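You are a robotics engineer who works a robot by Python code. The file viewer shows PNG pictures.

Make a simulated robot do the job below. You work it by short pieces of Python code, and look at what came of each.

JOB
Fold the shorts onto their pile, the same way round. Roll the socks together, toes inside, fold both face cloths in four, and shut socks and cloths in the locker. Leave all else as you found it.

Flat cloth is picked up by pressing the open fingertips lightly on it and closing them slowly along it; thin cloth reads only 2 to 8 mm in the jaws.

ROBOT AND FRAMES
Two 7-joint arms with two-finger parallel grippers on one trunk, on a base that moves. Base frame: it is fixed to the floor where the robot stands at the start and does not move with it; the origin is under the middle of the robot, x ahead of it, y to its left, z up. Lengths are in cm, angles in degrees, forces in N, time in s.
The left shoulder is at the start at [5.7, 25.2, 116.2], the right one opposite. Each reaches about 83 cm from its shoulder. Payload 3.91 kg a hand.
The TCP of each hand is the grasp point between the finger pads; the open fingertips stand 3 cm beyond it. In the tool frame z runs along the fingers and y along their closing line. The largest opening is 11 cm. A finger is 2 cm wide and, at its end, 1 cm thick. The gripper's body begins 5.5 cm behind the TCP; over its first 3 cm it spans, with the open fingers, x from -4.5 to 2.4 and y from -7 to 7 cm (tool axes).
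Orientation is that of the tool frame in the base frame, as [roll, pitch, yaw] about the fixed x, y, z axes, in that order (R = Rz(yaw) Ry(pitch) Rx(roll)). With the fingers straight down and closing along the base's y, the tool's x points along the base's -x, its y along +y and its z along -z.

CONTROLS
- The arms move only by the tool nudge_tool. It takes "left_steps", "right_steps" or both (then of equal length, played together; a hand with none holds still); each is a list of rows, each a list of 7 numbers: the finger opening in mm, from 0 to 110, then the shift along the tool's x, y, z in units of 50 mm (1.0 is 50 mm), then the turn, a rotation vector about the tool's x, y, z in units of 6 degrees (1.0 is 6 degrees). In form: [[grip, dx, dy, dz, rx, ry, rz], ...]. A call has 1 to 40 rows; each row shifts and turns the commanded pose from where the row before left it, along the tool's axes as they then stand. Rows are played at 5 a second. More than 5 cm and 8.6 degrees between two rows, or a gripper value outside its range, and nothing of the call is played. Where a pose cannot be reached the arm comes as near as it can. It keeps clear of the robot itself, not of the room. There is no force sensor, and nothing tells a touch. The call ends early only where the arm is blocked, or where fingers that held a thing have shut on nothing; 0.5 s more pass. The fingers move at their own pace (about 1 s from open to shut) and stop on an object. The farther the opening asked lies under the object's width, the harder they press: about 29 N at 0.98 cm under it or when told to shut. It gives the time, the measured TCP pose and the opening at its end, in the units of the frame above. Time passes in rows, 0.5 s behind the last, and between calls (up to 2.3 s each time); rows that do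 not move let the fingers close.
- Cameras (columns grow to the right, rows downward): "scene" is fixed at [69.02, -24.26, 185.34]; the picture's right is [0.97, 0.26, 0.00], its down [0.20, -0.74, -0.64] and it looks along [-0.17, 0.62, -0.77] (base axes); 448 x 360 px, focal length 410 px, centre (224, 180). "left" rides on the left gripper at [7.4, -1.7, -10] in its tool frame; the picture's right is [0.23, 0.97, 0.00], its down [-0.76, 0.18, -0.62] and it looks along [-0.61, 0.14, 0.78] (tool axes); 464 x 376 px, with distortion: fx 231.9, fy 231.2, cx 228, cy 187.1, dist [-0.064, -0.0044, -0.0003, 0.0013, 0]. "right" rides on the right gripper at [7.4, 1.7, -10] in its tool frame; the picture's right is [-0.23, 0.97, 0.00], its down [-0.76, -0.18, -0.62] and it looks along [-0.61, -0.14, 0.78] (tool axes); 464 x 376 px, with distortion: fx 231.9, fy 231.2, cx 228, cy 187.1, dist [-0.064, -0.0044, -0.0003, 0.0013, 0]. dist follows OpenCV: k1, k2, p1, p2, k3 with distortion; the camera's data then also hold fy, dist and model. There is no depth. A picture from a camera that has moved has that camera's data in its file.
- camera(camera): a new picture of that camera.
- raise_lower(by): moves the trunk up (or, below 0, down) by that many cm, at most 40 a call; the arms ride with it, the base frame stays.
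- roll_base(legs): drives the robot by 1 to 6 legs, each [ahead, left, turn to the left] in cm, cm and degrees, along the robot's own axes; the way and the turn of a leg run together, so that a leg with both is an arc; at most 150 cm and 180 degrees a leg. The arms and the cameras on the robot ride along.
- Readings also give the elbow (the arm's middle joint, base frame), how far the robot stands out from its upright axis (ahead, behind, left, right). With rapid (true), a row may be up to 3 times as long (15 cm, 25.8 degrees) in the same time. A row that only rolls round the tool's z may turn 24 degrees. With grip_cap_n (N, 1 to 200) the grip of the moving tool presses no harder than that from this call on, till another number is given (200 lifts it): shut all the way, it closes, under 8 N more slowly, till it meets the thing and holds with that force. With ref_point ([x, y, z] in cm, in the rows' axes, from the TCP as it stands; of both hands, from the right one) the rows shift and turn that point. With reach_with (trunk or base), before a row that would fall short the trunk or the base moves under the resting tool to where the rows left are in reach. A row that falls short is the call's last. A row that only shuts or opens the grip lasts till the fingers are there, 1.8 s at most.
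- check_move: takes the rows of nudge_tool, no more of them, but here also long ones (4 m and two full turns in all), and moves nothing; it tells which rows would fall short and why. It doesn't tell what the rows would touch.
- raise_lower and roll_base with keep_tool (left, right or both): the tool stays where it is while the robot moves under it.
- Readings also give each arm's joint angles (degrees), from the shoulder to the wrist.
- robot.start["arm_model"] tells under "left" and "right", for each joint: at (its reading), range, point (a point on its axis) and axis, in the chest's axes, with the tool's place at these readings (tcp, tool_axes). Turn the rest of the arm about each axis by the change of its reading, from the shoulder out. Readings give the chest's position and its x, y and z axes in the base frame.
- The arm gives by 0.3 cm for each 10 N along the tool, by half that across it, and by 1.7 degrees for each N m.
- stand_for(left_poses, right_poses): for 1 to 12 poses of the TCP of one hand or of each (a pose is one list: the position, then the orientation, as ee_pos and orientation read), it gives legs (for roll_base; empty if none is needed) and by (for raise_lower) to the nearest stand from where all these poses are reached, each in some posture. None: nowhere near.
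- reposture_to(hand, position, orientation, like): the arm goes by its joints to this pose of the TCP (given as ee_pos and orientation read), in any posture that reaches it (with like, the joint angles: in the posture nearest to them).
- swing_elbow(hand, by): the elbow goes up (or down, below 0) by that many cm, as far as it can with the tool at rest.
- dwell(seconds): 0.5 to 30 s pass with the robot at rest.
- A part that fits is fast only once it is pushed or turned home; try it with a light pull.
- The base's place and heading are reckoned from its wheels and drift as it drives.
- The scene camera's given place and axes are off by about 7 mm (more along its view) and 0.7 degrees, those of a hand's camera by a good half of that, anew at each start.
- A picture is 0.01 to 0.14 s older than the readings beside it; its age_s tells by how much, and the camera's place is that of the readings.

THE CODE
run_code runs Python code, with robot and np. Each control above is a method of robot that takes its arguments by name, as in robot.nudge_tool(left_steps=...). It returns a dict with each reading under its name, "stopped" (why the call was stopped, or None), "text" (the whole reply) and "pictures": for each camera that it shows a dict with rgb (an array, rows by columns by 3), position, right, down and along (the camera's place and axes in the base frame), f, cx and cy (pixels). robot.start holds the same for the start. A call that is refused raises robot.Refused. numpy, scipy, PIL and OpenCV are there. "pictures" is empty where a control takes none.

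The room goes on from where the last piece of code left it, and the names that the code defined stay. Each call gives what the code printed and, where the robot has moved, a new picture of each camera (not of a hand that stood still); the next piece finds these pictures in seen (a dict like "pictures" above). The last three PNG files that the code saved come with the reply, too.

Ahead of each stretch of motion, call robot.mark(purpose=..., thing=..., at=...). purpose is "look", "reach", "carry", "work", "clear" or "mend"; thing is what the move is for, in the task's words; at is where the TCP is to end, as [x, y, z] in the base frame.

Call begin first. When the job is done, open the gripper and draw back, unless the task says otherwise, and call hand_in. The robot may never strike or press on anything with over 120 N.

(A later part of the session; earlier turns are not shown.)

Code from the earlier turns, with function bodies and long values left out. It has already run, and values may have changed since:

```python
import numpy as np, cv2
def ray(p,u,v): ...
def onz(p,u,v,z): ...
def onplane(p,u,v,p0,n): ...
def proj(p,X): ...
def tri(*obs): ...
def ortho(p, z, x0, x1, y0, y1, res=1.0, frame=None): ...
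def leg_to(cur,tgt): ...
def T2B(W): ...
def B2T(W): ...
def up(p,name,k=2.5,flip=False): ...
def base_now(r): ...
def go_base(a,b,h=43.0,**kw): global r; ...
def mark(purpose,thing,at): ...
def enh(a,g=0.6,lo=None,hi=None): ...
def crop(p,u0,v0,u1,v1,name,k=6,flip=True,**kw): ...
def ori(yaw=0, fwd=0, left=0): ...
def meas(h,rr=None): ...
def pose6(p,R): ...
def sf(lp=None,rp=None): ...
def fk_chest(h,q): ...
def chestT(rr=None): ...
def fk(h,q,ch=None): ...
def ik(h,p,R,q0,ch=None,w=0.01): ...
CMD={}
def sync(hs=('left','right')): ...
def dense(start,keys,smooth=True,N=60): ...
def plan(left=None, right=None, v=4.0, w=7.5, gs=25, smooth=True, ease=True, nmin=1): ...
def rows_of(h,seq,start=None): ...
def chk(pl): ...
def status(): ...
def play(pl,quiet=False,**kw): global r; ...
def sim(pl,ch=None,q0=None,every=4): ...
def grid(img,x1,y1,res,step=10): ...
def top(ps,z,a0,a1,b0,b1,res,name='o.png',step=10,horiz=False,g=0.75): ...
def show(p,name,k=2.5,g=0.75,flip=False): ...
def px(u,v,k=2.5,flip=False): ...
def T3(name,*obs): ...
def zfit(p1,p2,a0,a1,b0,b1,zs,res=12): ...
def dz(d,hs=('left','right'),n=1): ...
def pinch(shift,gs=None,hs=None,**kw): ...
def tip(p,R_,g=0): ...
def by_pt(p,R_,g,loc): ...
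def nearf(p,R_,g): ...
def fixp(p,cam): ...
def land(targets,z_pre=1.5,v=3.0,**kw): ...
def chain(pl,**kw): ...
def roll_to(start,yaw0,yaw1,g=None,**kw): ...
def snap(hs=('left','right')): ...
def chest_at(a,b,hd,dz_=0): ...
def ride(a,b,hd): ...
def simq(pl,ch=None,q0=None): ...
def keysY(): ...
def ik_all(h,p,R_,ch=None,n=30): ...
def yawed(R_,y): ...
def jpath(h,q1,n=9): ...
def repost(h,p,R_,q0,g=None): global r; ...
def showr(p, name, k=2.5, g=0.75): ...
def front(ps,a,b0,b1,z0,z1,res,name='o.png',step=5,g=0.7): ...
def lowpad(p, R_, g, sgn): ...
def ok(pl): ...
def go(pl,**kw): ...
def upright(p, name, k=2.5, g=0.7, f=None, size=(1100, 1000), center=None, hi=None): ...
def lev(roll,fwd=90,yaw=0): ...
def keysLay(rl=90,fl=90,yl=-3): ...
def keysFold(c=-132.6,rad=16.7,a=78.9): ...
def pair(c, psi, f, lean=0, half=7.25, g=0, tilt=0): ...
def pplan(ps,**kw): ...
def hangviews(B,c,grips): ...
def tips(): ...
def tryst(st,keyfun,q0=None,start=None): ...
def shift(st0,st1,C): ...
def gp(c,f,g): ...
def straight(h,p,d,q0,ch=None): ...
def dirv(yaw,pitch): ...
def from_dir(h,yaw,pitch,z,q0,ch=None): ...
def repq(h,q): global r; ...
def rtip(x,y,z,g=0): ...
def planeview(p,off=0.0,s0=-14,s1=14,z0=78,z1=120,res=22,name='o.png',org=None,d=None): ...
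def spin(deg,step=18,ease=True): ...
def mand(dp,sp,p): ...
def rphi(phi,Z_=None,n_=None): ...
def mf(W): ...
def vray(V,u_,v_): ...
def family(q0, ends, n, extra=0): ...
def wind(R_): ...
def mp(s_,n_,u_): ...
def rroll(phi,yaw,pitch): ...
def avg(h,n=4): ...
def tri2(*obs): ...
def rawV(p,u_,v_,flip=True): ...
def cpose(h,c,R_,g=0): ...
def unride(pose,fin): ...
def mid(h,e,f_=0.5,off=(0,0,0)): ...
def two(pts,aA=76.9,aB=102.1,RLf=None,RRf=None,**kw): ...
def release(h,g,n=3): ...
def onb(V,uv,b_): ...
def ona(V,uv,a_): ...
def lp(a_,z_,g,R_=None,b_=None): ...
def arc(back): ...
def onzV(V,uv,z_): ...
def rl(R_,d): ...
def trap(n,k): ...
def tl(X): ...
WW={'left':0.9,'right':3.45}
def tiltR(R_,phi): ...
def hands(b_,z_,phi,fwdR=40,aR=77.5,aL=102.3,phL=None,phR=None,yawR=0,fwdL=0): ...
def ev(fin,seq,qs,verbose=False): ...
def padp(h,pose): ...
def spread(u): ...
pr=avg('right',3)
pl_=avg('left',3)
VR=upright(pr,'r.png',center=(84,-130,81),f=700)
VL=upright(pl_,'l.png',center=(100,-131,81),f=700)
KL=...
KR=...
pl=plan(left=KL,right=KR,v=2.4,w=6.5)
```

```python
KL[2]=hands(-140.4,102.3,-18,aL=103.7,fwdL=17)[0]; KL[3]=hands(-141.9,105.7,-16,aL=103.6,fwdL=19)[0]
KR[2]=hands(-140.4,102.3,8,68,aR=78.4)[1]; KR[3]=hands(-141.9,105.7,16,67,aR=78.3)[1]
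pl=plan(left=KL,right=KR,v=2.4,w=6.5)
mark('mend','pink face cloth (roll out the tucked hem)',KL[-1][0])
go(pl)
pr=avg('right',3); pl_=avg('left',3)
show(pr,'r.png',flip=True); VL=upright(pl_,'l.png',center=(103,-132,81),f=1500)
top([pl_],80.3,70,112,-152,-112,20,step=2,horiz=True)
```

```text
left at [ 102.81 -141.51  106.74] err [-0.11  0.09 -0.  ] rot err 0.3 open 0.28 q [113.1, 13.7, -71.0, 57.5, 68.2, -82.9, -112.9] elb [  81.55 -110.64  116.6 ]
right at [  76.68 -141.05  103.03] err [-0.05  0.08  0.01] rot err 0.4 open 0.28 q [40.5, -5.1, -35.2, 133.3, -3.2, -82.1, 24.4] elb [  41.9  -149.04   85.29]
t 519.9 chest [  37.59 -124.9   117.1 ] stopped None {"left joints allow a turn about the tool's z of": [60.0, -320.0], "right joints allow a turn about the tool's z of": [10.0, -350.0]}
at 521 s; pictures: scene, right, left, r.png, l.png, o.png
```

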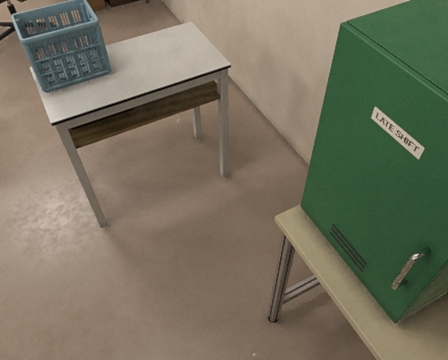

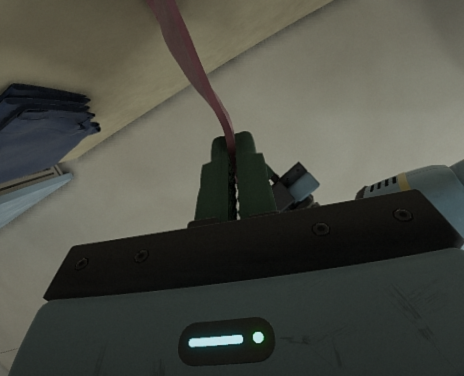

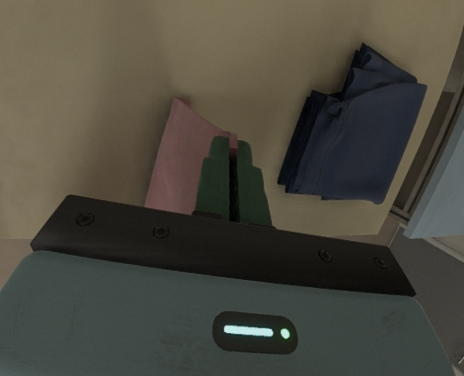

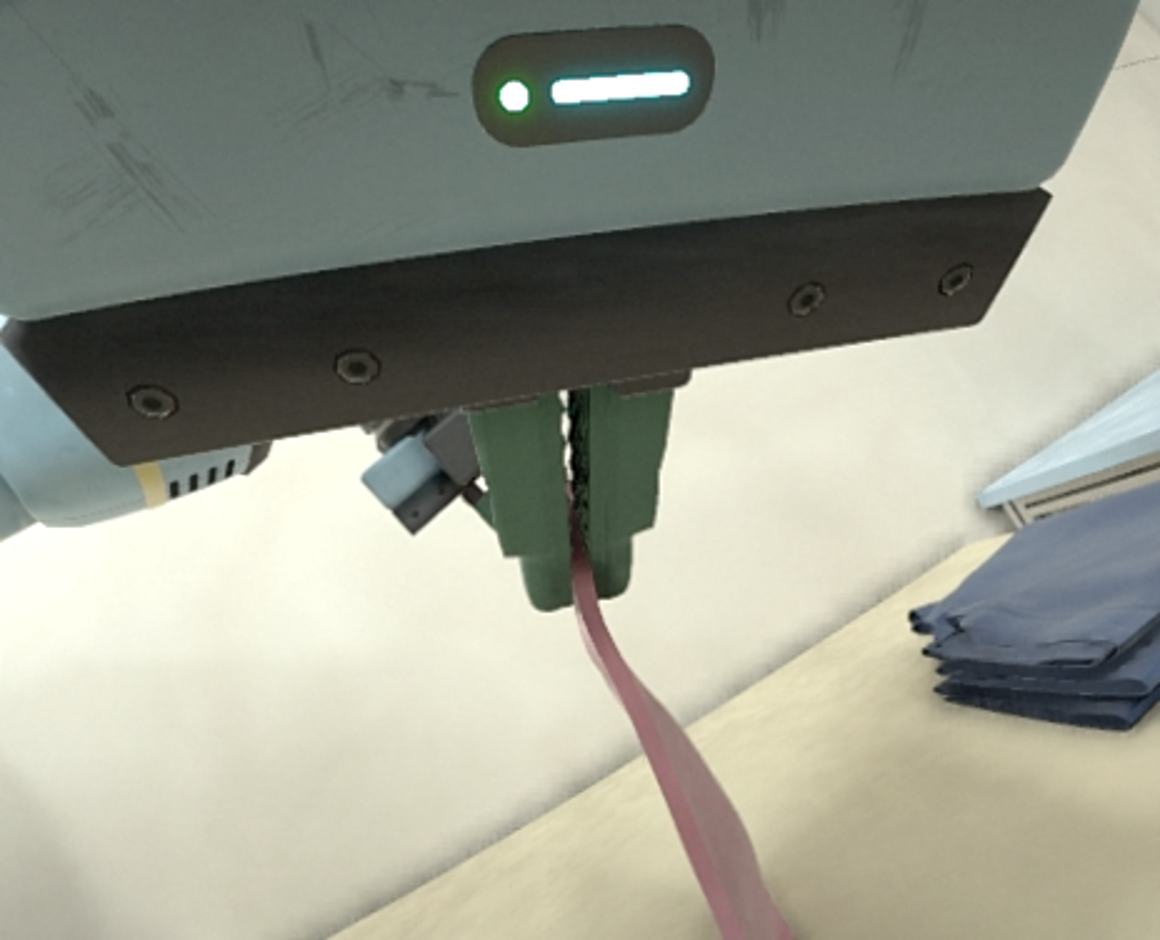

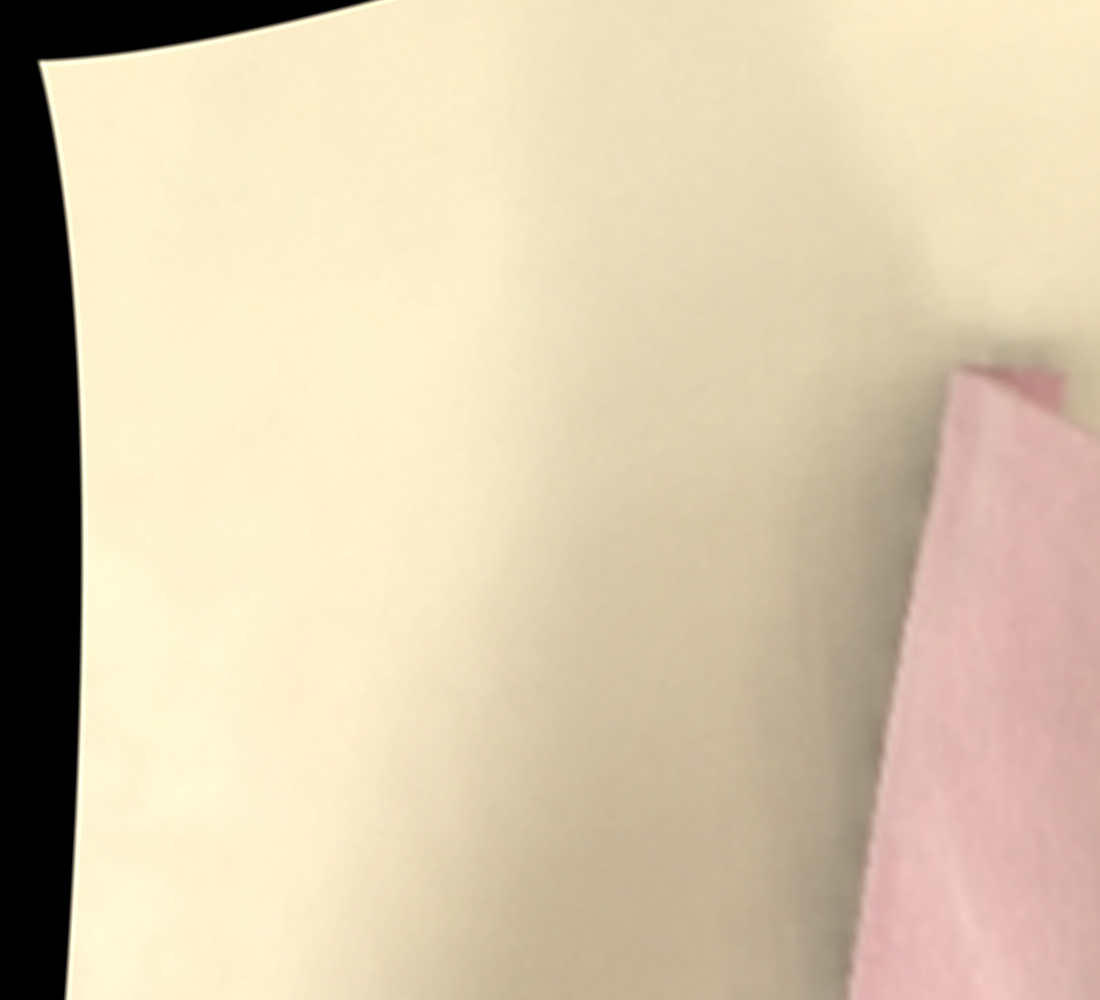

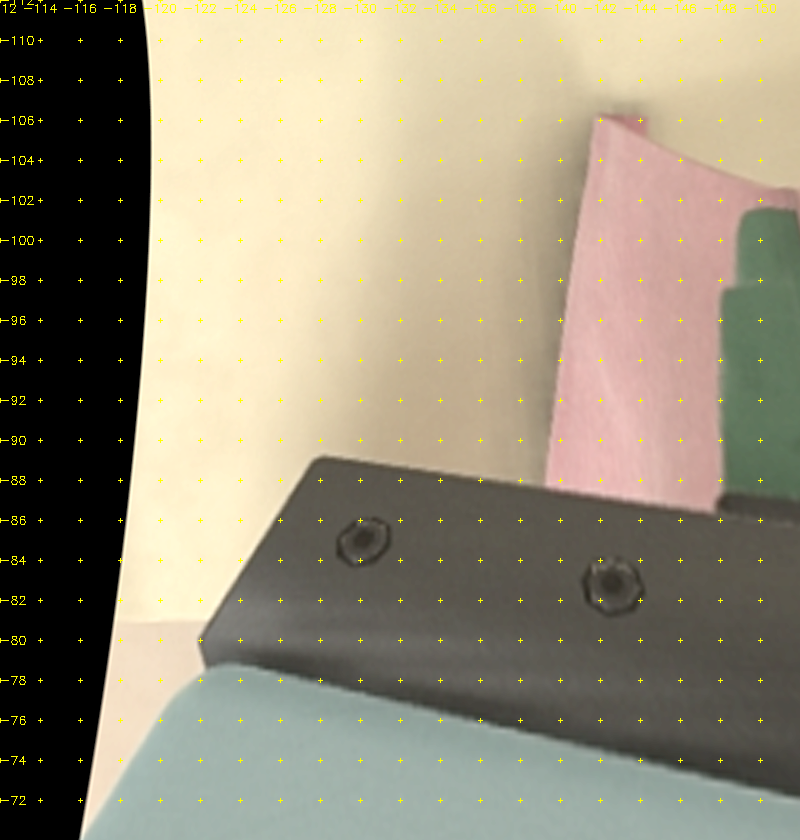

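```python
KL=[hands(-137.5,105.3,-12,aL=103.5,fwdL=16)[0],hands(-132,104.2,-8,aL=103.4,fwdL=12)[0],hands(-127.3,101.3,-8,aL=103.4,fwdL=10)[0],hands(-123.5,97.7,-8,aL=103.4,fwdL=9)[0],hands(-121.2,95,-3,aL=103.4,fwdL=8)[0]]
KR=[hands(-137.5,105.3,5,67,aR=78.0)[1],hands(-132,104.2,-4,66,aR=77.9)[1],hands(-127.3,101.3,-6,66,aR=77.9)[1],hands(-123.5,97.7,-5,66,aR=77.9)[1],hands(-121.2,95,-2,66,aR=77.9)[1]]
pl=plan(left=KL,right=KR,v=2.2,w=6.5)
KL2=[hands(-126,92,2,aL=103.8,fwdL=10)[0],hands(-130,87.5,2,aL=104.2,fwdL=12)[0],hands(-132.2,83.6,0,aL=104.5,fwdL=14)[0]]
KR2=[hands(-126,92.6,22,68,aR=78.3)[1],hands(-130.5,88.6,42,70,aR=78.7)[1],hands(-134.3,83.4,62,72,aR=79)[1]]
pl2=chain(pl,left=KL2,right=KR2,v=2,w=6)
chk(pl2); sim(pl2,every=4)
```

```text
25 rows: every row is in reach
left 0 [ 102.92 -140.59  106.7 ] [ 113.   15.  -71.   58.   69.  -84. -113.] e 0.0 0.0 elb [  81.67 -110.16  116.63]
left 4 [ 102.96 -132.56  105.55] [ 112.   24.  -71.   65.   73.  -92. -118.] e 0.0 0.0 elb [  82.49 -104.79  116.14]
left 8 [ 103.05 -125.75  101.3 ] [ 107.   34.  -71.   73.   75.  -91. -120.] e 0.0 0.0 elb [ 82.24 -98.61 113.56]
left 12 [ 103.11 -121.14   96.18] [ 103.   39.  -73.   75.   74.  -90. -123.] e 0.0 0.0 elb [ 81.61 -95.94 111.69]
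left 16 [ 103.39 -125.38   93.69] [ 103.   31.  -76.   69.   69.  -90. -121.] e 0.0 0.0 elb [  82.12 -100.8   111.09]
left 20 [ 103.76 -129.98   88.74] [ 100.   22.  -79.   59.   65.  -84. -120.] e 0.0 0.0 elb [  81.62 -105.77  109.09]
left 24 [ 103.99 -132.2    84.74] [  97.   18.  -80.   54.   62.  -77. -120.] e 0.0 0.0 elb [  80.85 -107.86  107.2 ]
right 0 [  76.64 -140.23  102.93] [ 41.  -5. -37. 133.  -6. -83.  24.] e 0.0 0.0 elb [  42.09 -148.88   85.38]
right 4 [  76.35 -132.87  101.65] [ 43. -10. -54. 126. -24. -87.  22.] e 0.0 0.0 elb [  43.78 -146.24   86.24]
right 8 [  76.35 -126.2    97.38] [ 41. -13. -64. 115. -34. -83.  29.] e 0.0 0.0 elb [  42.74 -143.57   86.1 ]
right 12 [  76.35 -121.3    92.24] [ 37. -15. -68. 105. -40. -75.  40.] e 0.0 0.0 elb [  41.05 -141.75   85.77]
right 16 [  76.67 -124.43   90.37] [ 32.  -8. -61. 110. -32. -61.  52.] e 0.0 0.0 elb [  37.66 -144.67   84.18]
right 20 [  77.1  -128.52   86.54] [ 26.  -1. -52. 109. -23. -39.  67.] e 0.0 0.0 elb [  33.34 -147.45   83.13]
right 24 [  77.38 -131.72   82.03] [ 22.   1. -44. 102. -16. -18.  79.] e 0.0 0.0 elb [  30.52 -147.89   82.9 ]
at 521 s; pictures: scene
```

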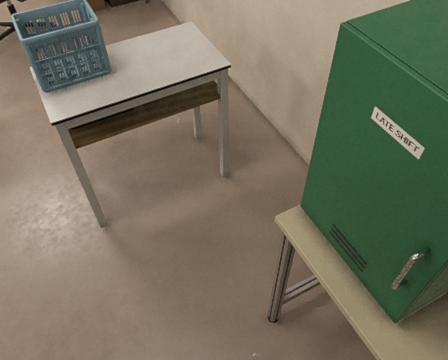

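```python
mark('work','pink face cloth (lay down, first fold)',KL[-1][0])
go(pl)
pr=avg('right',3); pl_=avg('left',3); pr_a=pr
show(pr,'r.png',flip=True); show(pl_,'l.png',flip=False)
top([pl_,pr],80.3,70,112,-147,-107,20,step=2,horiz=True)
```

```text
left at [ 103.01 -121.01   96.16] err [-0.1   0.12 -0.02] rot err 0.2 open 0.28 q [102.2, 39.1, -71.6, 76.0, 73.0, -91.2, -122.5] elb [ 81.53 -95.87 111.39]
right at [  76.4  -121.26   92.18] err [ 0.06  0.03 -0.06] rot err 0.2 open 0.28 q [46.6, -11.4, -74.5, 105.0, -33.8, -80.9, 49.0] elb [  44.98 -145.17   86.9 ]
t 524.3 chest [  37.6  -124.94  117.05] stopped None {"left joints allow a turn about the tool's z of": [50.0, -310.0], "right joints allow a turn about the tool's z of": [0.0, -190.0]}
at 525 s; pictures: scene, right, left, r.png, l.png, o.png
```

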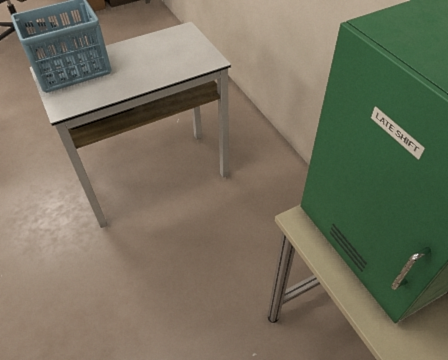

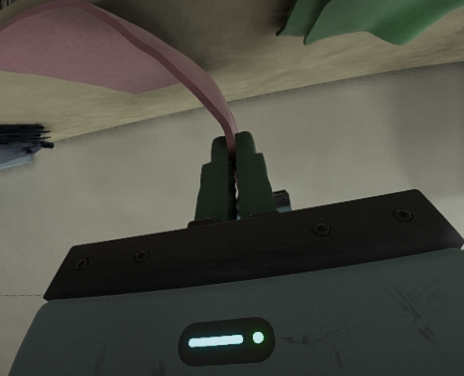

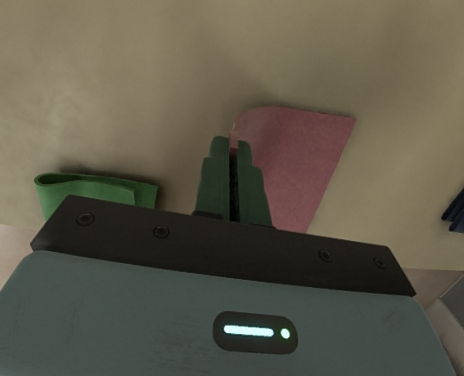

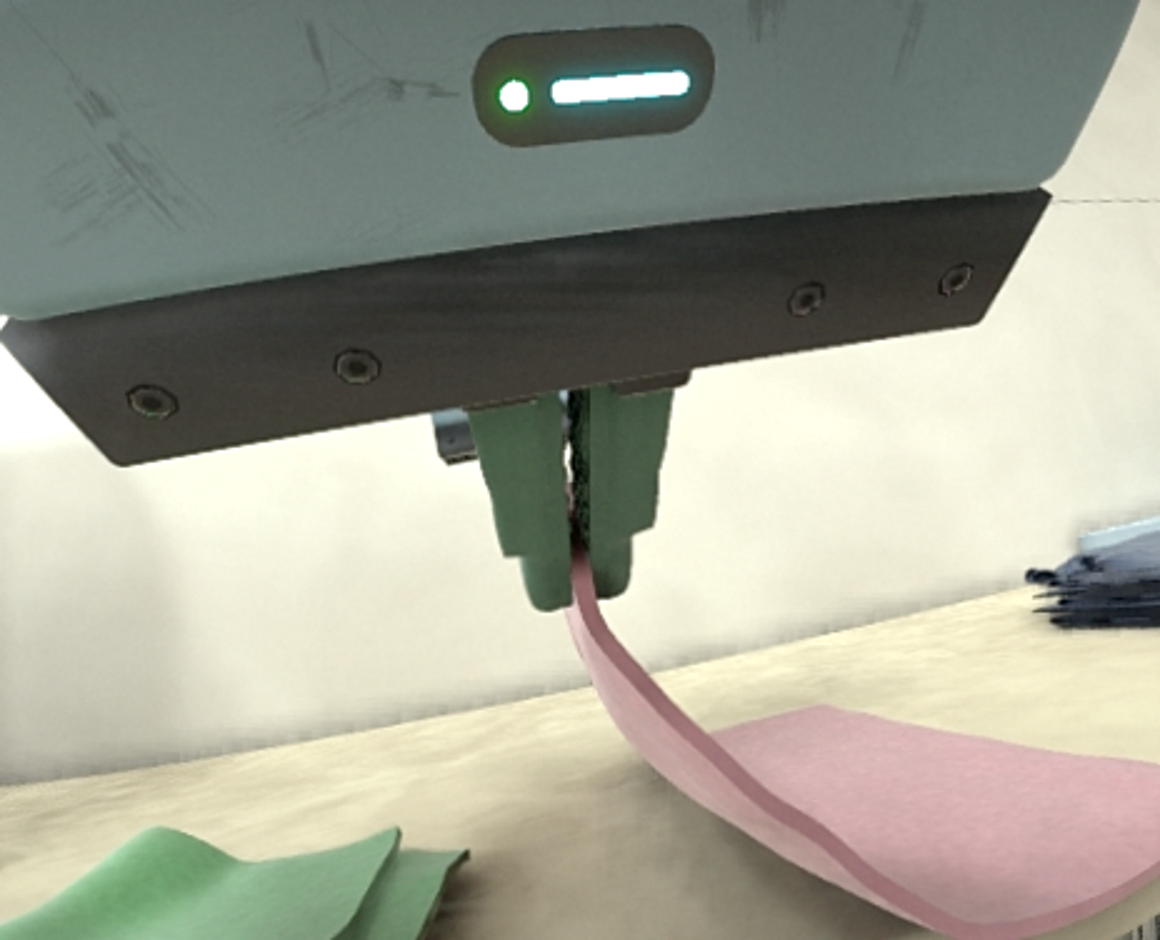

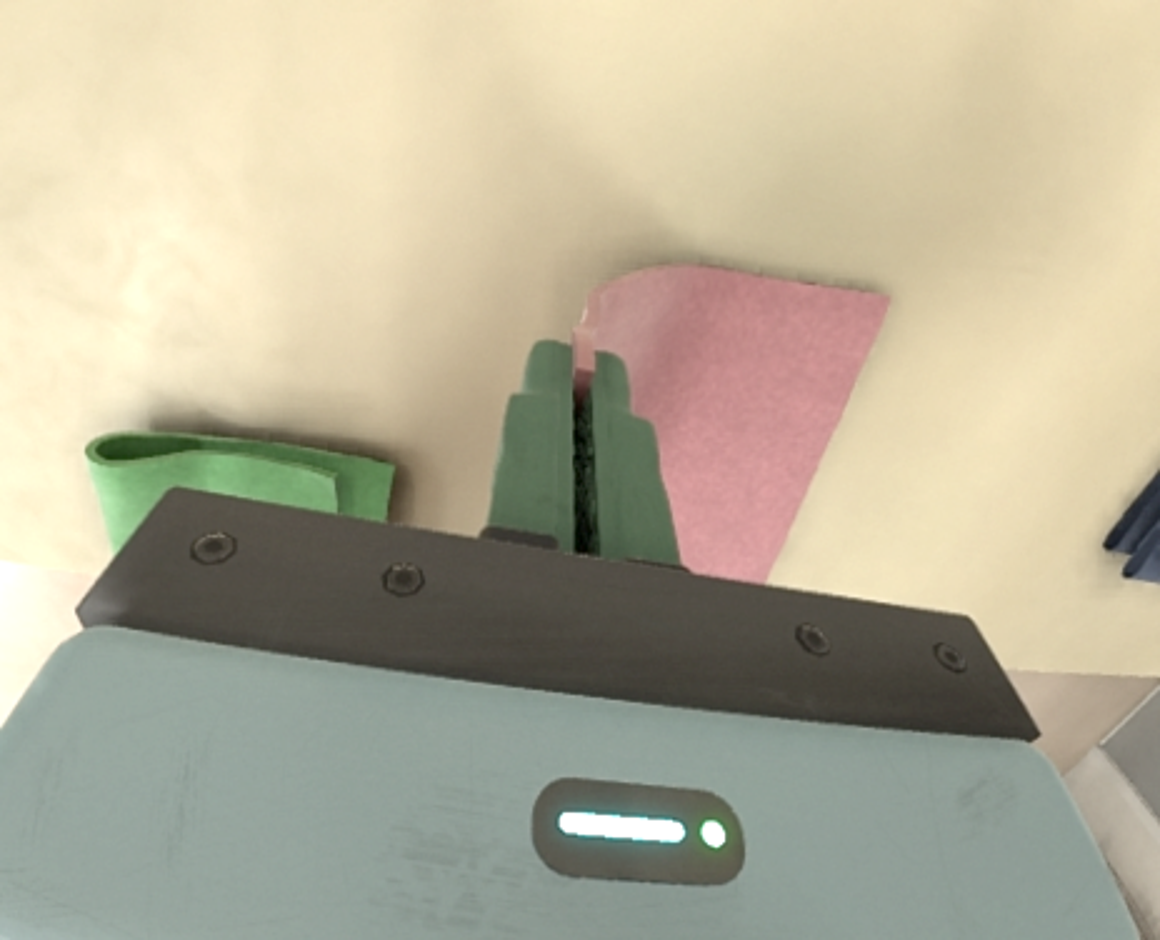

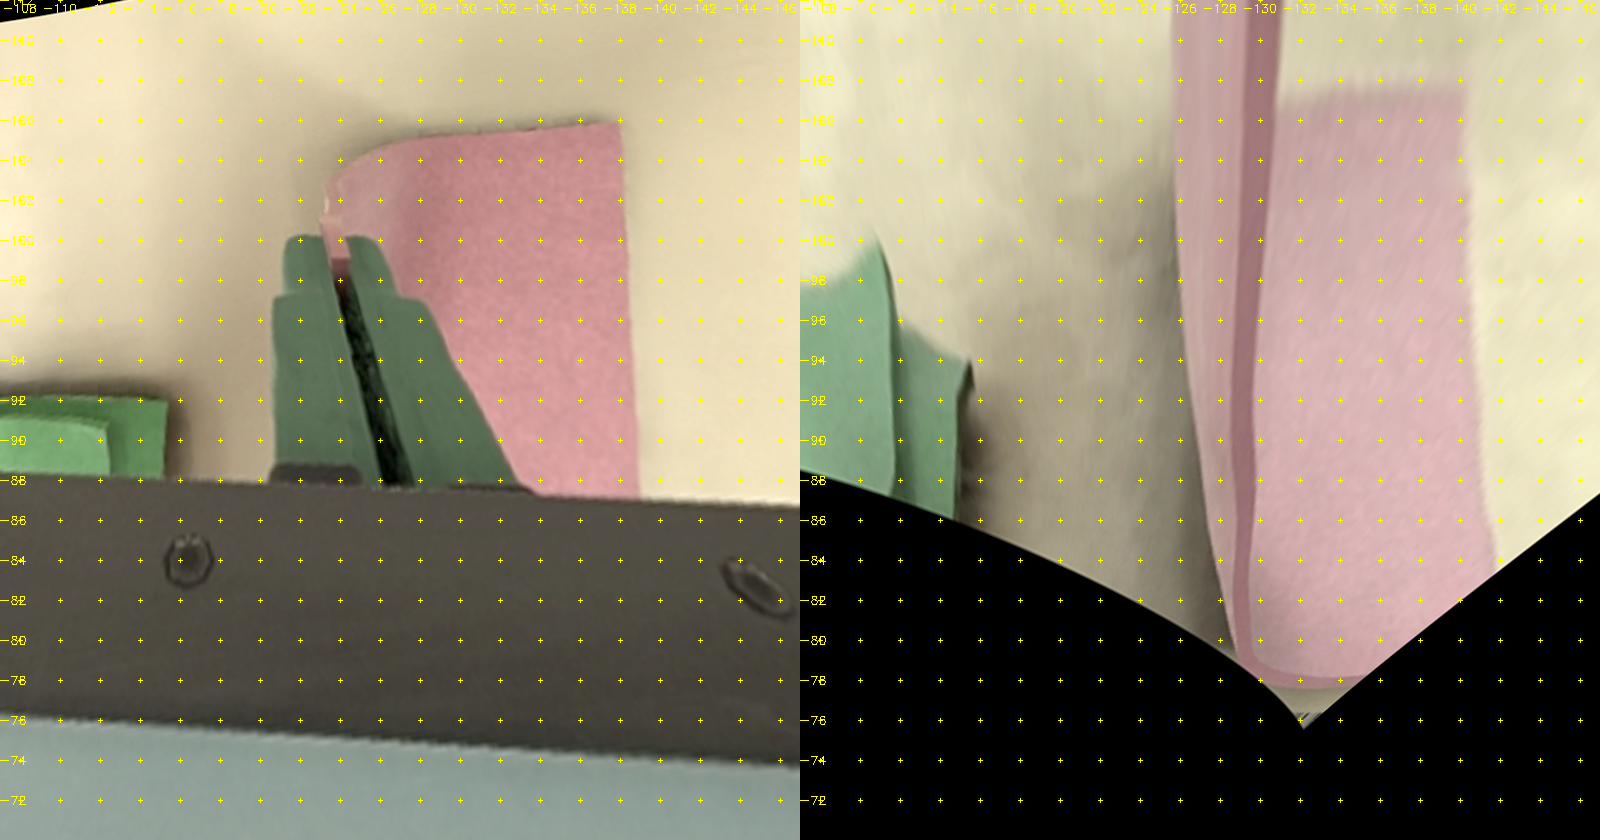

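```python
WW['right']=2.5
KL=[hands(-127.0,93.0,0,aL=103.8,fwdL=10)[0],hands(-132.3,88.5,0,aL=104.3,fwdL=13)[0],hands(-135.0,85.2,-1,aL=104.6,fwdL=15)[0],hands(-135.8,83.55,-2,aL=104.7,fwdL=15)[0]]
KR=[hands(-127.8,92.8,20,68,aR=78.4)[1],hands(-134.2,88.8,42,70,aR=78.9)[1],hands(-138.0,85.3,58,72,aR=79.2)[1],hands(-139.6,82.95,66,73,aR=79.3)[1]]
pl=plan(left=KL,right=KR,v=1.9,w=6)
sim(pl,every=5)
for k in (KL[-1],KR[-1]): print(k[0],k[0]+k[1].apply([0,0,3]),k[1].as_matrix().T.round(2))
mark('work','pink face cloth (first fold)',KL[-1][0])
go(pl)
pr=avg('right',3); pl_=avg('left',3)
VR=upright(pr,'r.png',center=(82,-134,81),f=700); VL=upright(pl_,'l.png',center=(100,-134,81),f=800)
top([pl_],80.5,70,112,-152,-112,20,step=2,horiz=True)
```

```text
left 0 [ 103.15 -121.96   96.02] [ 102.   38.  -72.   75.   72.  -91. -122.] e 0.0 0.0 elb [ 81.73 -96.79 111.33]
left 5 [ 103.6  -129.39   92.51] [ 102.   25.  -76.   63.   66.  -87. -120.] e 0.0 0.0 elb [  82.   -104.25  110.31]
left 10 [ 104.05 -134.92   86.43] [  99.   14.  -79.   50.   61.  -77. -120.] e 0.0 0.0 elb [  80.59 -110.14  107.85]
left 12 [ 104.16 -135.76   84.68] [  97.   12.  -79.   46.   61.  -74. -121.] e 0.0 0.0 elb [  80.08 -111.27  107.1 ]
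right 0 [  76.41 -122.1    92.19] [ 46. -10. -73. 107. -33. -79.  50.] e 0.0 0.0 elb [  44.49 -145.97   86.55]
right 5 [  77.03 -129.71   89.78] [ 39.   4. -61. 115. -23. -56.  68.] e 0.0 0.0 elb [  38.42 -152.64   84.28]
right 10 [  77.58 -136.24   84.35] [ 29.  11. -48. 109. -17. -26.  86.] e 0.0 0.0 elb [  32.03 -154.67   83.43]
right 12 [  77.67 -137.77   82.14] [ 26.  11. -43. 104. -15. -16.  91.] e 0.0 0.0 elb [  30.72 -153.94   83.23]
[ 104.16 -135.76   84.68] [ 104.93 -135.86   81.78] [[ 0.97  0.01  0.26]
 [-0.   -1.    0.03]
 [ 0.26 -0.03 -0.97]]
[  77.67 -137.77   82.14] [  80.54 -136.97   81.78] [[-0.29  0.87 -0.39]
 [ 0.    0.41  0.91]
 [ 0.96  0.27 -0.12]]
left at [ 104.11 -135.6    84.73] err [-0.05  0.16  0.05] rot err 0.2 open 0.28 q [97.1, 12.5, -78.6, 47.0, 60.9, -74.3, -120.6] elb [  80.15 -110.96  107.09]
right at [  77.69 -137.75   82.13] err [ 0.01  0.02 -0.01] rot err 0.1 open 0.28 q [25.9, 10.6, -43.5, 103.8, -15.0, -15.8, 91.0] elb [  30.72 -153.88   83.3 ]
t 527.7 chest [  37.58 -124.91  117.11] stopped None {"left joints allow a turn about the tool's z of": [50.0, -320.0], "right joints allow a turn about the tool's z of": [110.0, -360.0]}
at 528 s; pictures: scene, right, left, r.png, l.png, o.png
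```

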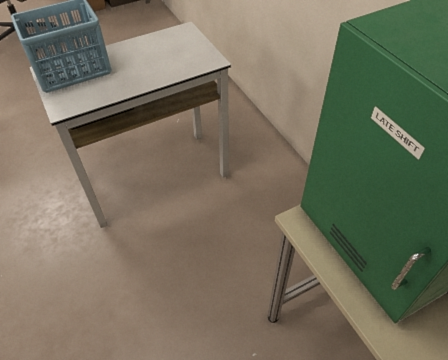

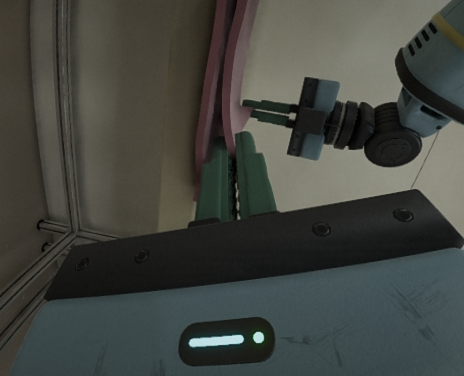

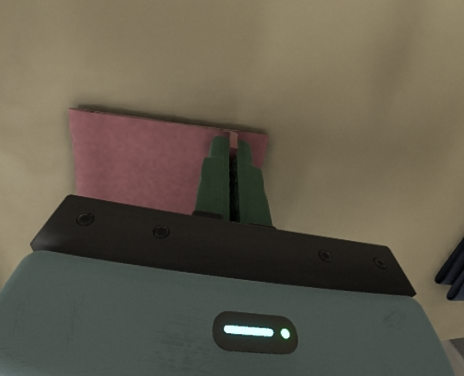

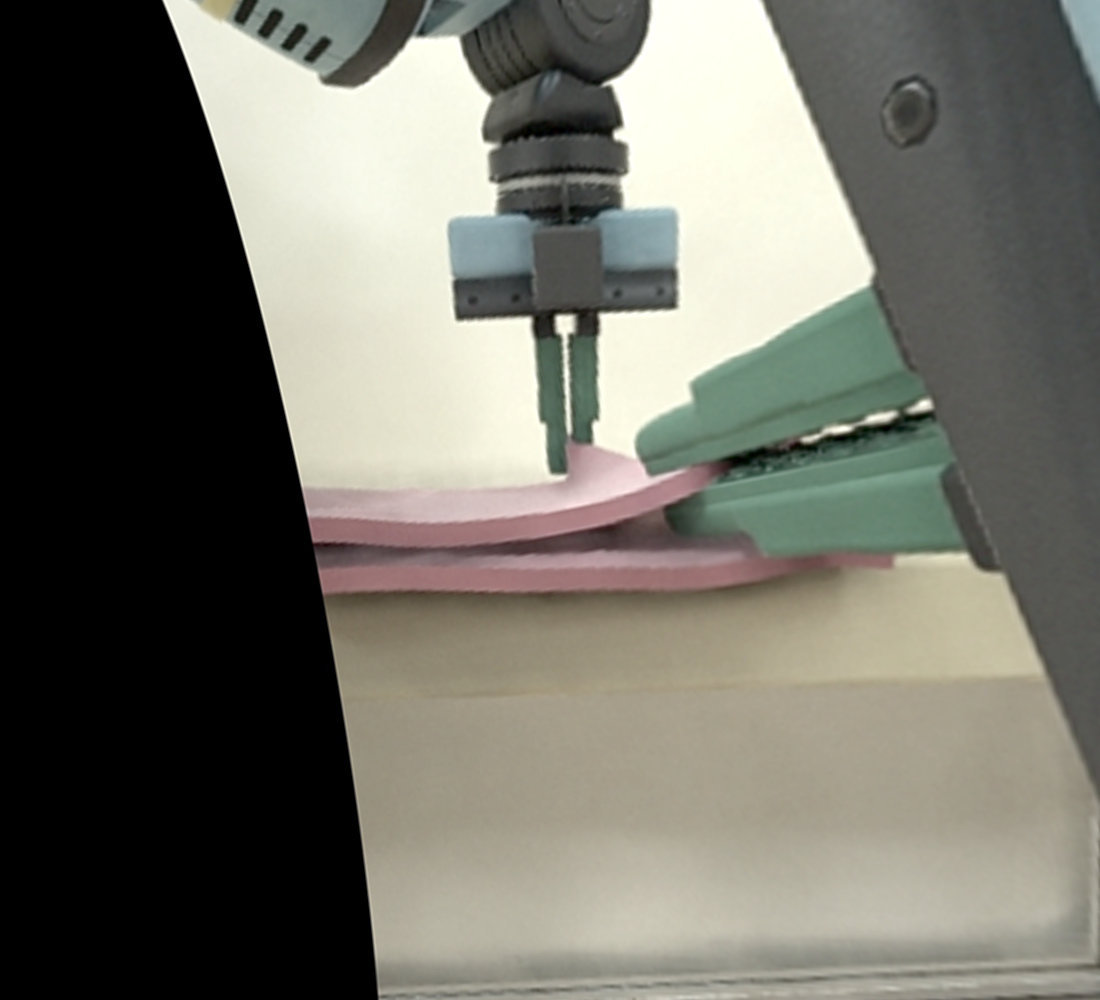

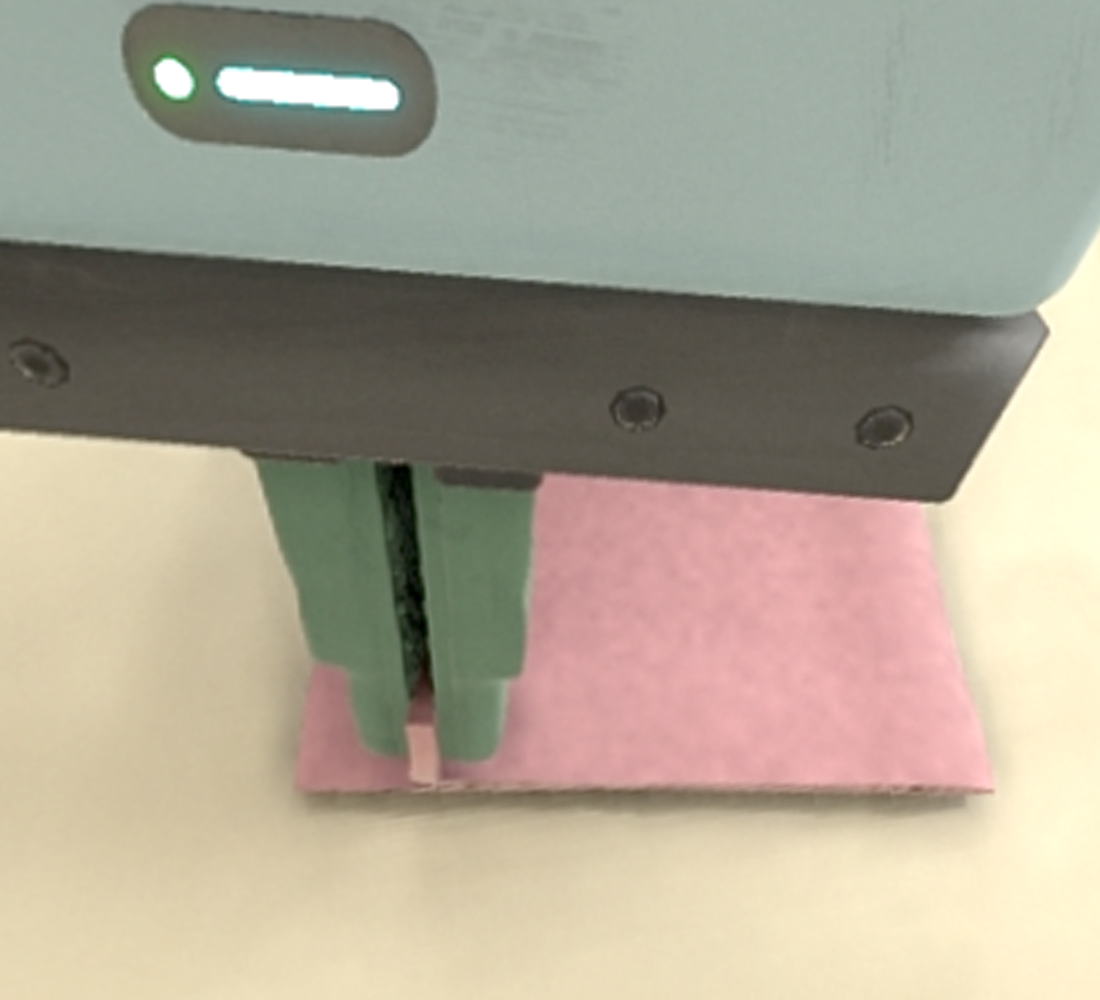

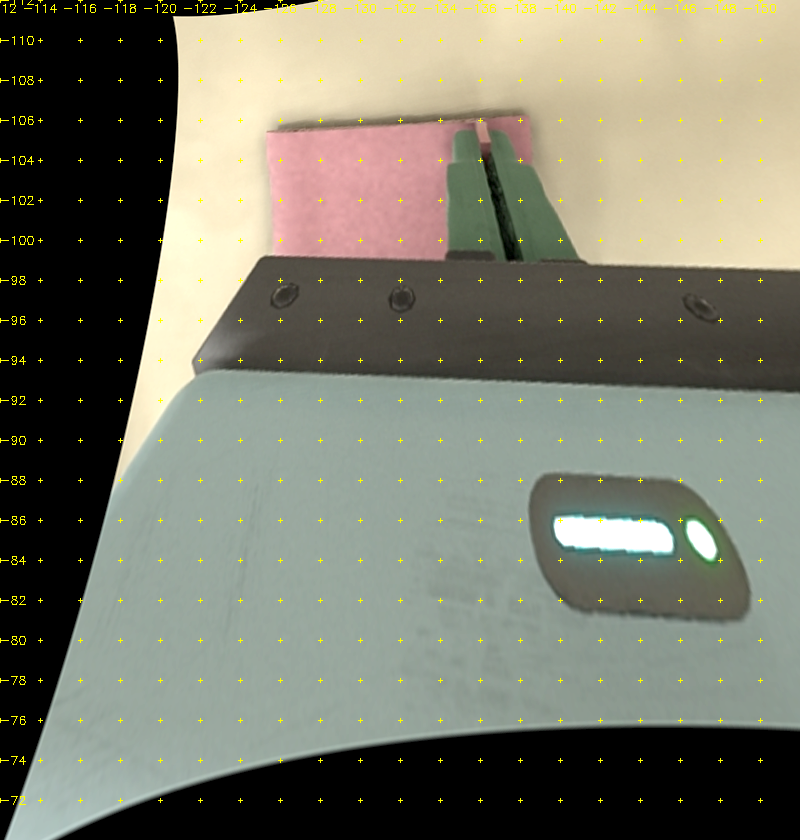

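```python
print('lower corner',[ona(VR,(892,562),a_) for a_ in (77.5,78.5)])
pL,RL_,_=CMD['left']; rel=release('right',24,3)
pl={'left':[(pL+[0,-0.1*i,0.05*i],RL_,g) for i,g in zip((1,2,3),(16,30,44))],'right':rel}
pR,RR_,_=rel[-1]
RV=lev(-90,90,3); bm=-132.6
KR=[(pR+RR_.apply([0,0,-2.2])+[0,-0.3,0],RR_,24),(pR+RR_.apply([0,0,-4.6])+[0,-0.1,0],RR_,26),tip((74.5,bm,81.0),RV,44)]
KL=[(pL+[0,-0.6,3],RL_,46),(pL+[0,0.5,8],RL_,48),((103,-127,100),ori(180,14,-6),50)]
pl=chain(pl,left=KL,right=KR,v=2.2,w=6)
mark('clear','pink face cloth (first fold done)',KR[-1][0])
go(pl)
pr=avg('right',3); pl_=avg('left',3)
VR=upright(pr,'r.png',center=(80,-132,81),f=700)
top([pl_],80.5,70,112,-152,-112,20,step=2,horiz=True)
```

```text
lower corner [array([  77.5, -139.7,   80.1]), array([  78.5, -140.2,   80. ])]
CHECK right hand would fall short: row 13 (row 13: joint 7 at its end (1 is at the shoulder); short by 0.5 cm and 1.0 degrees; the last pose is in reach with the trunk moved by -5.0 cm; with reach_with the robot looks for a place from which the rows are in reach)
Traceback (most recent call last):
  File "code201", line 10, in <module>
    go(pl)
    ~~^^^^
  File "code58", line 9, in go
    if not ok(pl): raise RuntimeError('not in reach')
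                   ^^^^^^^^^^^^^^^^^^^^^^^^^^^^^^^^^^
RuntimeError: not in reach
at 528 s; pictures: scene
```

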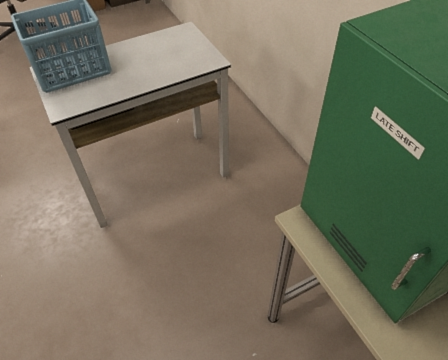

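```python
pl0={'left':[(pL+[0,-0.1*i,0.05*i],RL_,g) for i,g in zip((1,2,3),(16,30,44))],'right':rel}
RV=lev(90,90,3)
KR=[(pR+RR_.apply([0,0,-2.4])+[0,-0.3,0],RR_,24),(pR+RR_.apply([0,0,-4.8])+[0,-0.1,0],RR_,26),tip((74.6,-135.5,81.3),lev(0,84,9),34),tip((74.8,bm,80.9),RV,44)]
KL=[(pL+[0,-0.6,3],RL_,46),(pL+[0,0.5,8],RL_,48),((103.5,-131,97),ori(180,14,-4),50),((103,-127,100),ori(180,14,-6),50)]
pl=chain(pl0,left=KL,right=KR,v=2.2,w=8.3)
chk(pl); sim({'right':pl['right']},every=3)
def rv(pitch,yaw=3): return lev(90,pitch,yaw)
arc=[((80,80.7),90),((76.2,83.5),78),((74.8,88),55),((74.5,92.8),30),((78.5,92.5),20),((82.5,89),8),((85.8,85),-4),((86.5,82.4),-8)]
p2=chain({'right':pl['right'][-1:]},right=[tip((a_,bm,z_),rv(p_),0) for (a_,z_),p_ in arc],v=2,w=7)
q=simq({'right':pl['right']})['right'][2]
sim(p2,q0={'right':q},every=3)
```

```text
27 rows: every row is in reach
right 0 [  77.67 -137.58   82.57] [ 26.  11. -44. 104. -15. -17.  91.] e 0.0 0.0 elb [  30.81 -153.93   83.31]
right 3 [  76.84 -137.75   83.2 ] [ 25.  12. -44. 107. -15. -18.  91.] e 0.0 0.0 elb [  30.1  -154.33   83.35]
right 6 [  73.24 -138.72   83.66] [ 20.  16. -43. 114. -15. -18.  91.] e 0.0 0.0 elb [  26.55 -155.38   83.65]
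right 9 [  72.39 -138.23   83.21] [ 20.  16. -45. 114. -28. -21.  80.] e 0.0 0.0 elb [  26.04 -155.4    83.71]
right 12 [  71.82 -137.01   82.21] [ 19.  15. -48. 113. -43. -22.  69.] e 0.0 0.0 elb [  25.8  -154.52   83.57]
right 15 [  71.65 -135.82   81.56] [ 20.  15. -52. 110. -57. -25.  58.] e 0.0 0.0 elb [  26.3  -154.17   83.46]
right 18 [  71.66 -135.02   81.3 ] [ 23.  15. -57. 108. -65. -31.  43.] e 0.0 0.0 elb [  27.59 -154.78   83.47]
right 21 [  71.68 -134.15   81.09] [ 25.  15. -62. 106. -72. -36.  26.] e 0.0 0.0 elb [  28.87 -155.04   83.47]
right 24 [  71.75 -133.23   80.94] [ 27.  14. -66. 103. -77. -40.   8.] e 0.0 0.0 elb [  30.07 -155.07   83.48]
right 26 [  71.8  -132.76   80.9 ] [ 28.  14. -67. 102. -80. -42.  -1.] e 0.0 0.0 elb [  30.64 -155.06   83.49]
right 0 [  71.8  -132.76   80.9 ] [ 28.  14. -67. 102. -80. -42.  -1.] e 0.0 0.0 elb [  30.6  -155.01   83.48]
right 3 [  76.73 -132.76   80.7 ] [ 34.   9. -65.  94. -78. -39.   0.] e 0.0 0.0 elb [  34.48 -153.83   83.66]
right 6 [  73.35 -132.75   83.93] [ 34.  13. -68. 111. -49. -50. -27.] e 0.0 0.0 elb [  33.65 -155.95   83.93]
right 9 [  72.36 -132.73   89.01] [ 42.   8. -65. 124. -19. -80. -49.] e 0.0 0.0 elb [  39.02 -154.83   84.87]
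right 12 [  72.69 -132.69   94.58] [  51.   -6.  -55.  123.   -0. -111.  -58.] e 0.0 0.0 elb [  46.86 -149.72   87.83]
right 15 [  76.77 -132.66   95.34] [  75.   -3.  -60.  106.   33. -113.  -40.] e 0.0 0.0 elb [  55.73 -155.19   96.78]
right 18 [  81.68 -132.62   92.34] [  80.   -9.  -57.   83.   39. -110.  -48.] e 0.0 0.0 elb [  57.9  -152.31   99.24]
right 21 [  85.91 -132.59   88.17] [  86.  -19.  -56.   50.   43. -104.  -60.] e 0.0 0.0 elb [  60.22 -147.35  103.53]
right 23 [  86.92 -132.58   85.37] [ 98. -21. -82.  34.  74. -91. -61.] e 0.3 0.9 elb [  61.69 -146.6   108.08]
at 528 s; pictures: scene
```

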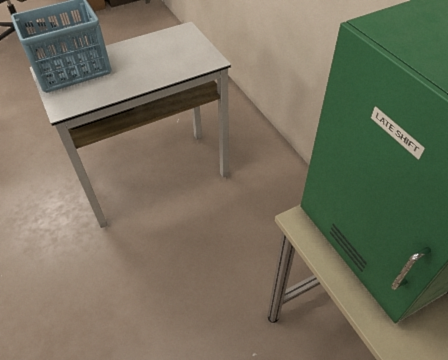

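```python
mark('clear','pink face cloth (first fold done)',KR[-1][0])
go(pl)
pr=avg('right',3); pl_=avg('left',3)
VR=upright(pr,'r.png',center=(80,-132,81),f=700)
top([pl_],80.5,70,112,-152,-112,20,step=2,horiz=True)
```

```text
left at [ 102.98 -126.89  100.  ] err [-0.02  0.11  0.  ] rot err 0.3 open 5.04 q [105.8, 33.4, -71.8, 75.8, 70.0, -89.7, -117.8] elb [ 82.23 -99.21 112.9 ]
right at [  71.84 -132.77   81.01] err [ 0.03 -0.02  0.11] rot err 0.3 open 4.34 q [29.8, 14.3, -68.9, 102.1, -78.6, -43.4, -1.4] elb [  31.18 -155.57   83.6 ]
t 533.6 chest [  37.59 -124.93  117.09] stopped None {"left joints allow a turn about the tool's z of": [50.0, -310.0], "right joints allow a turn about the tool's z of": [170.0, -180.0]}
at 534 s; pictures: scene, right, left, r.png, o.png
```

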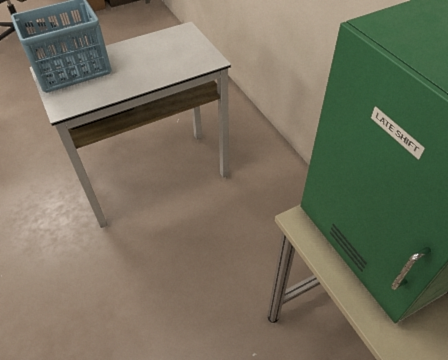

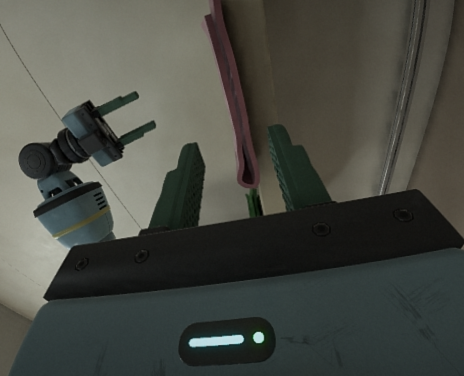

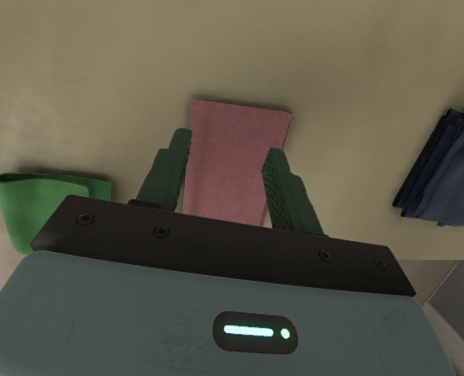

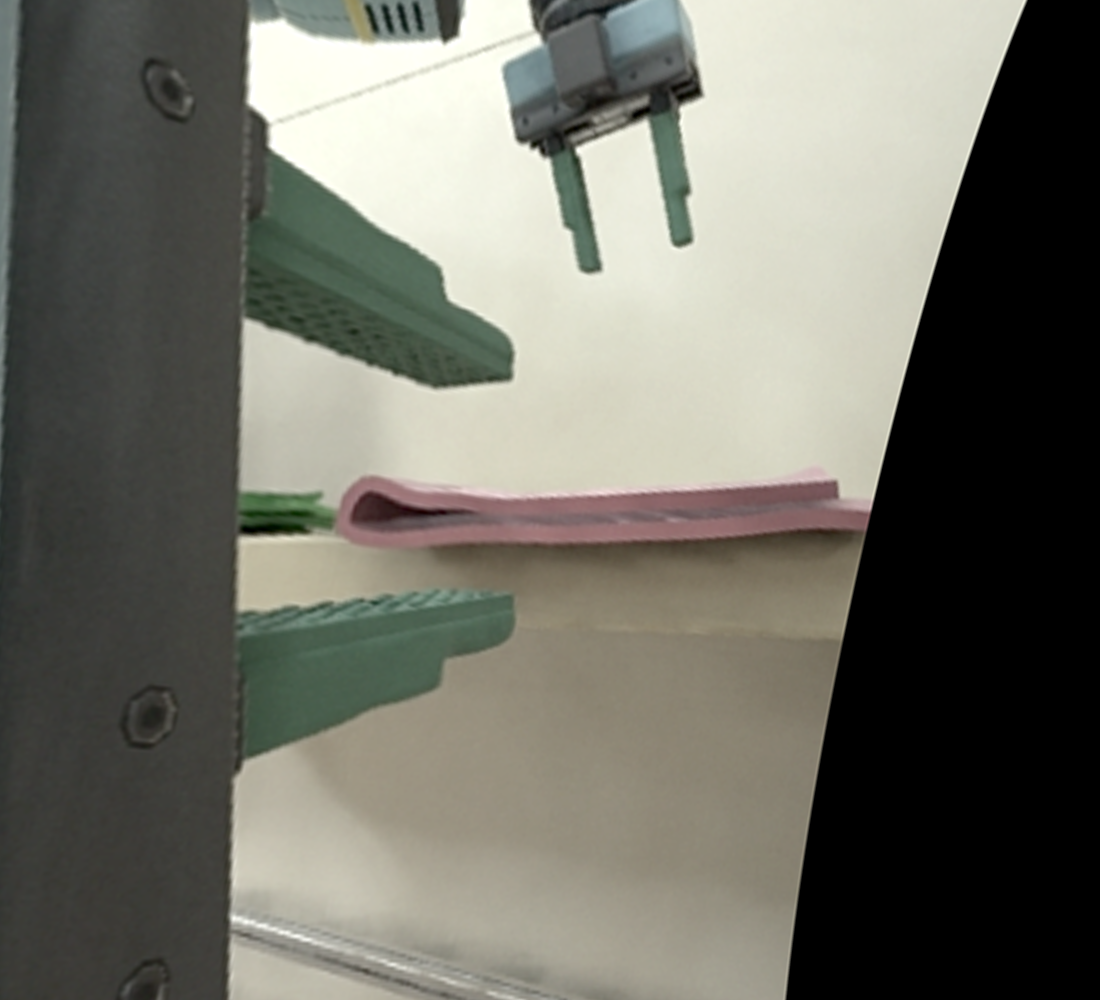

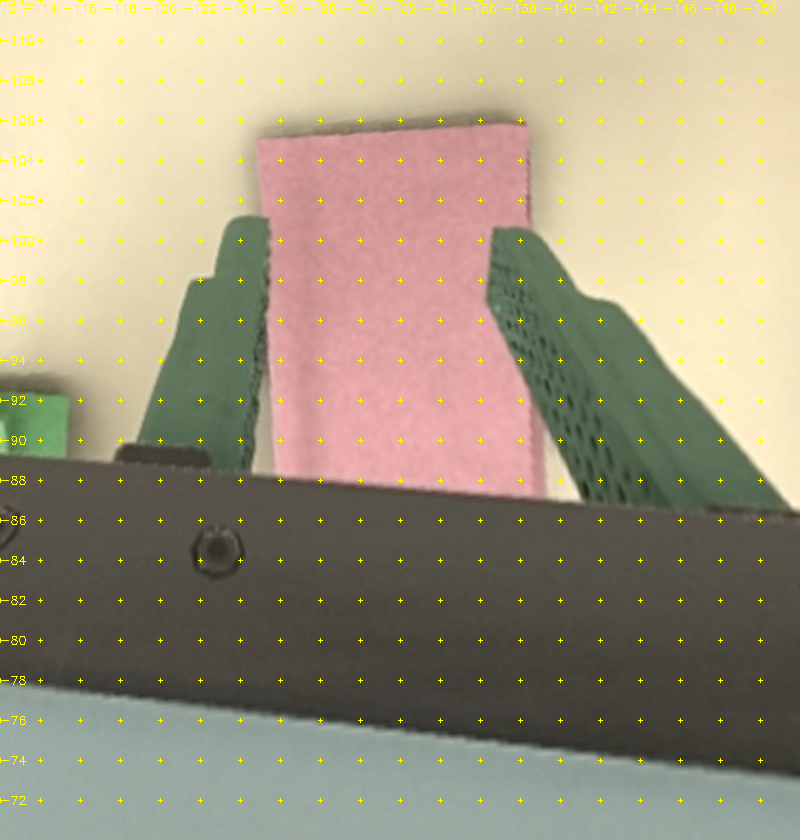

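```python
print(B2T(pr['position']))
for b_ in (-125.9,-126.3,-126.7): print(onb(VR,(337,515),b_))
for a_ in (77.5,78.2): print(a_,ona(VR,(837,490),a_),ona(VR,(600,497),a_),ona(VR,(600,540),a_))
print('edge',ona(VR,(300,540),80.3),ona(VR,(700,633),80.3),ona(VR,(530,630),80.3))
V0=upright(pr_a,'o.png',center=(80,-132,81),f=700)
```

```text
[  61.95 -140.4    79.74]
[  78.1 -125.9   80.6]
[  77.7 -126.3   80.6]
[  77.2 -126.7   80.6]
77.5 [  77.5 -139.7   80.9] [  77.5 -134.5   80.9] [  77.5 -134.5   79.8]
78.2 [  78.2 -139.7   80.9] [  78.2 -134.2   80.9] [  78.2 -134.2   79.8]
edge [  80.3 -122.3   79.9] [  80.3 -136.2   77.4] [  80.3 -131.2   77.3]
at 534 s; pictures: o.png
```

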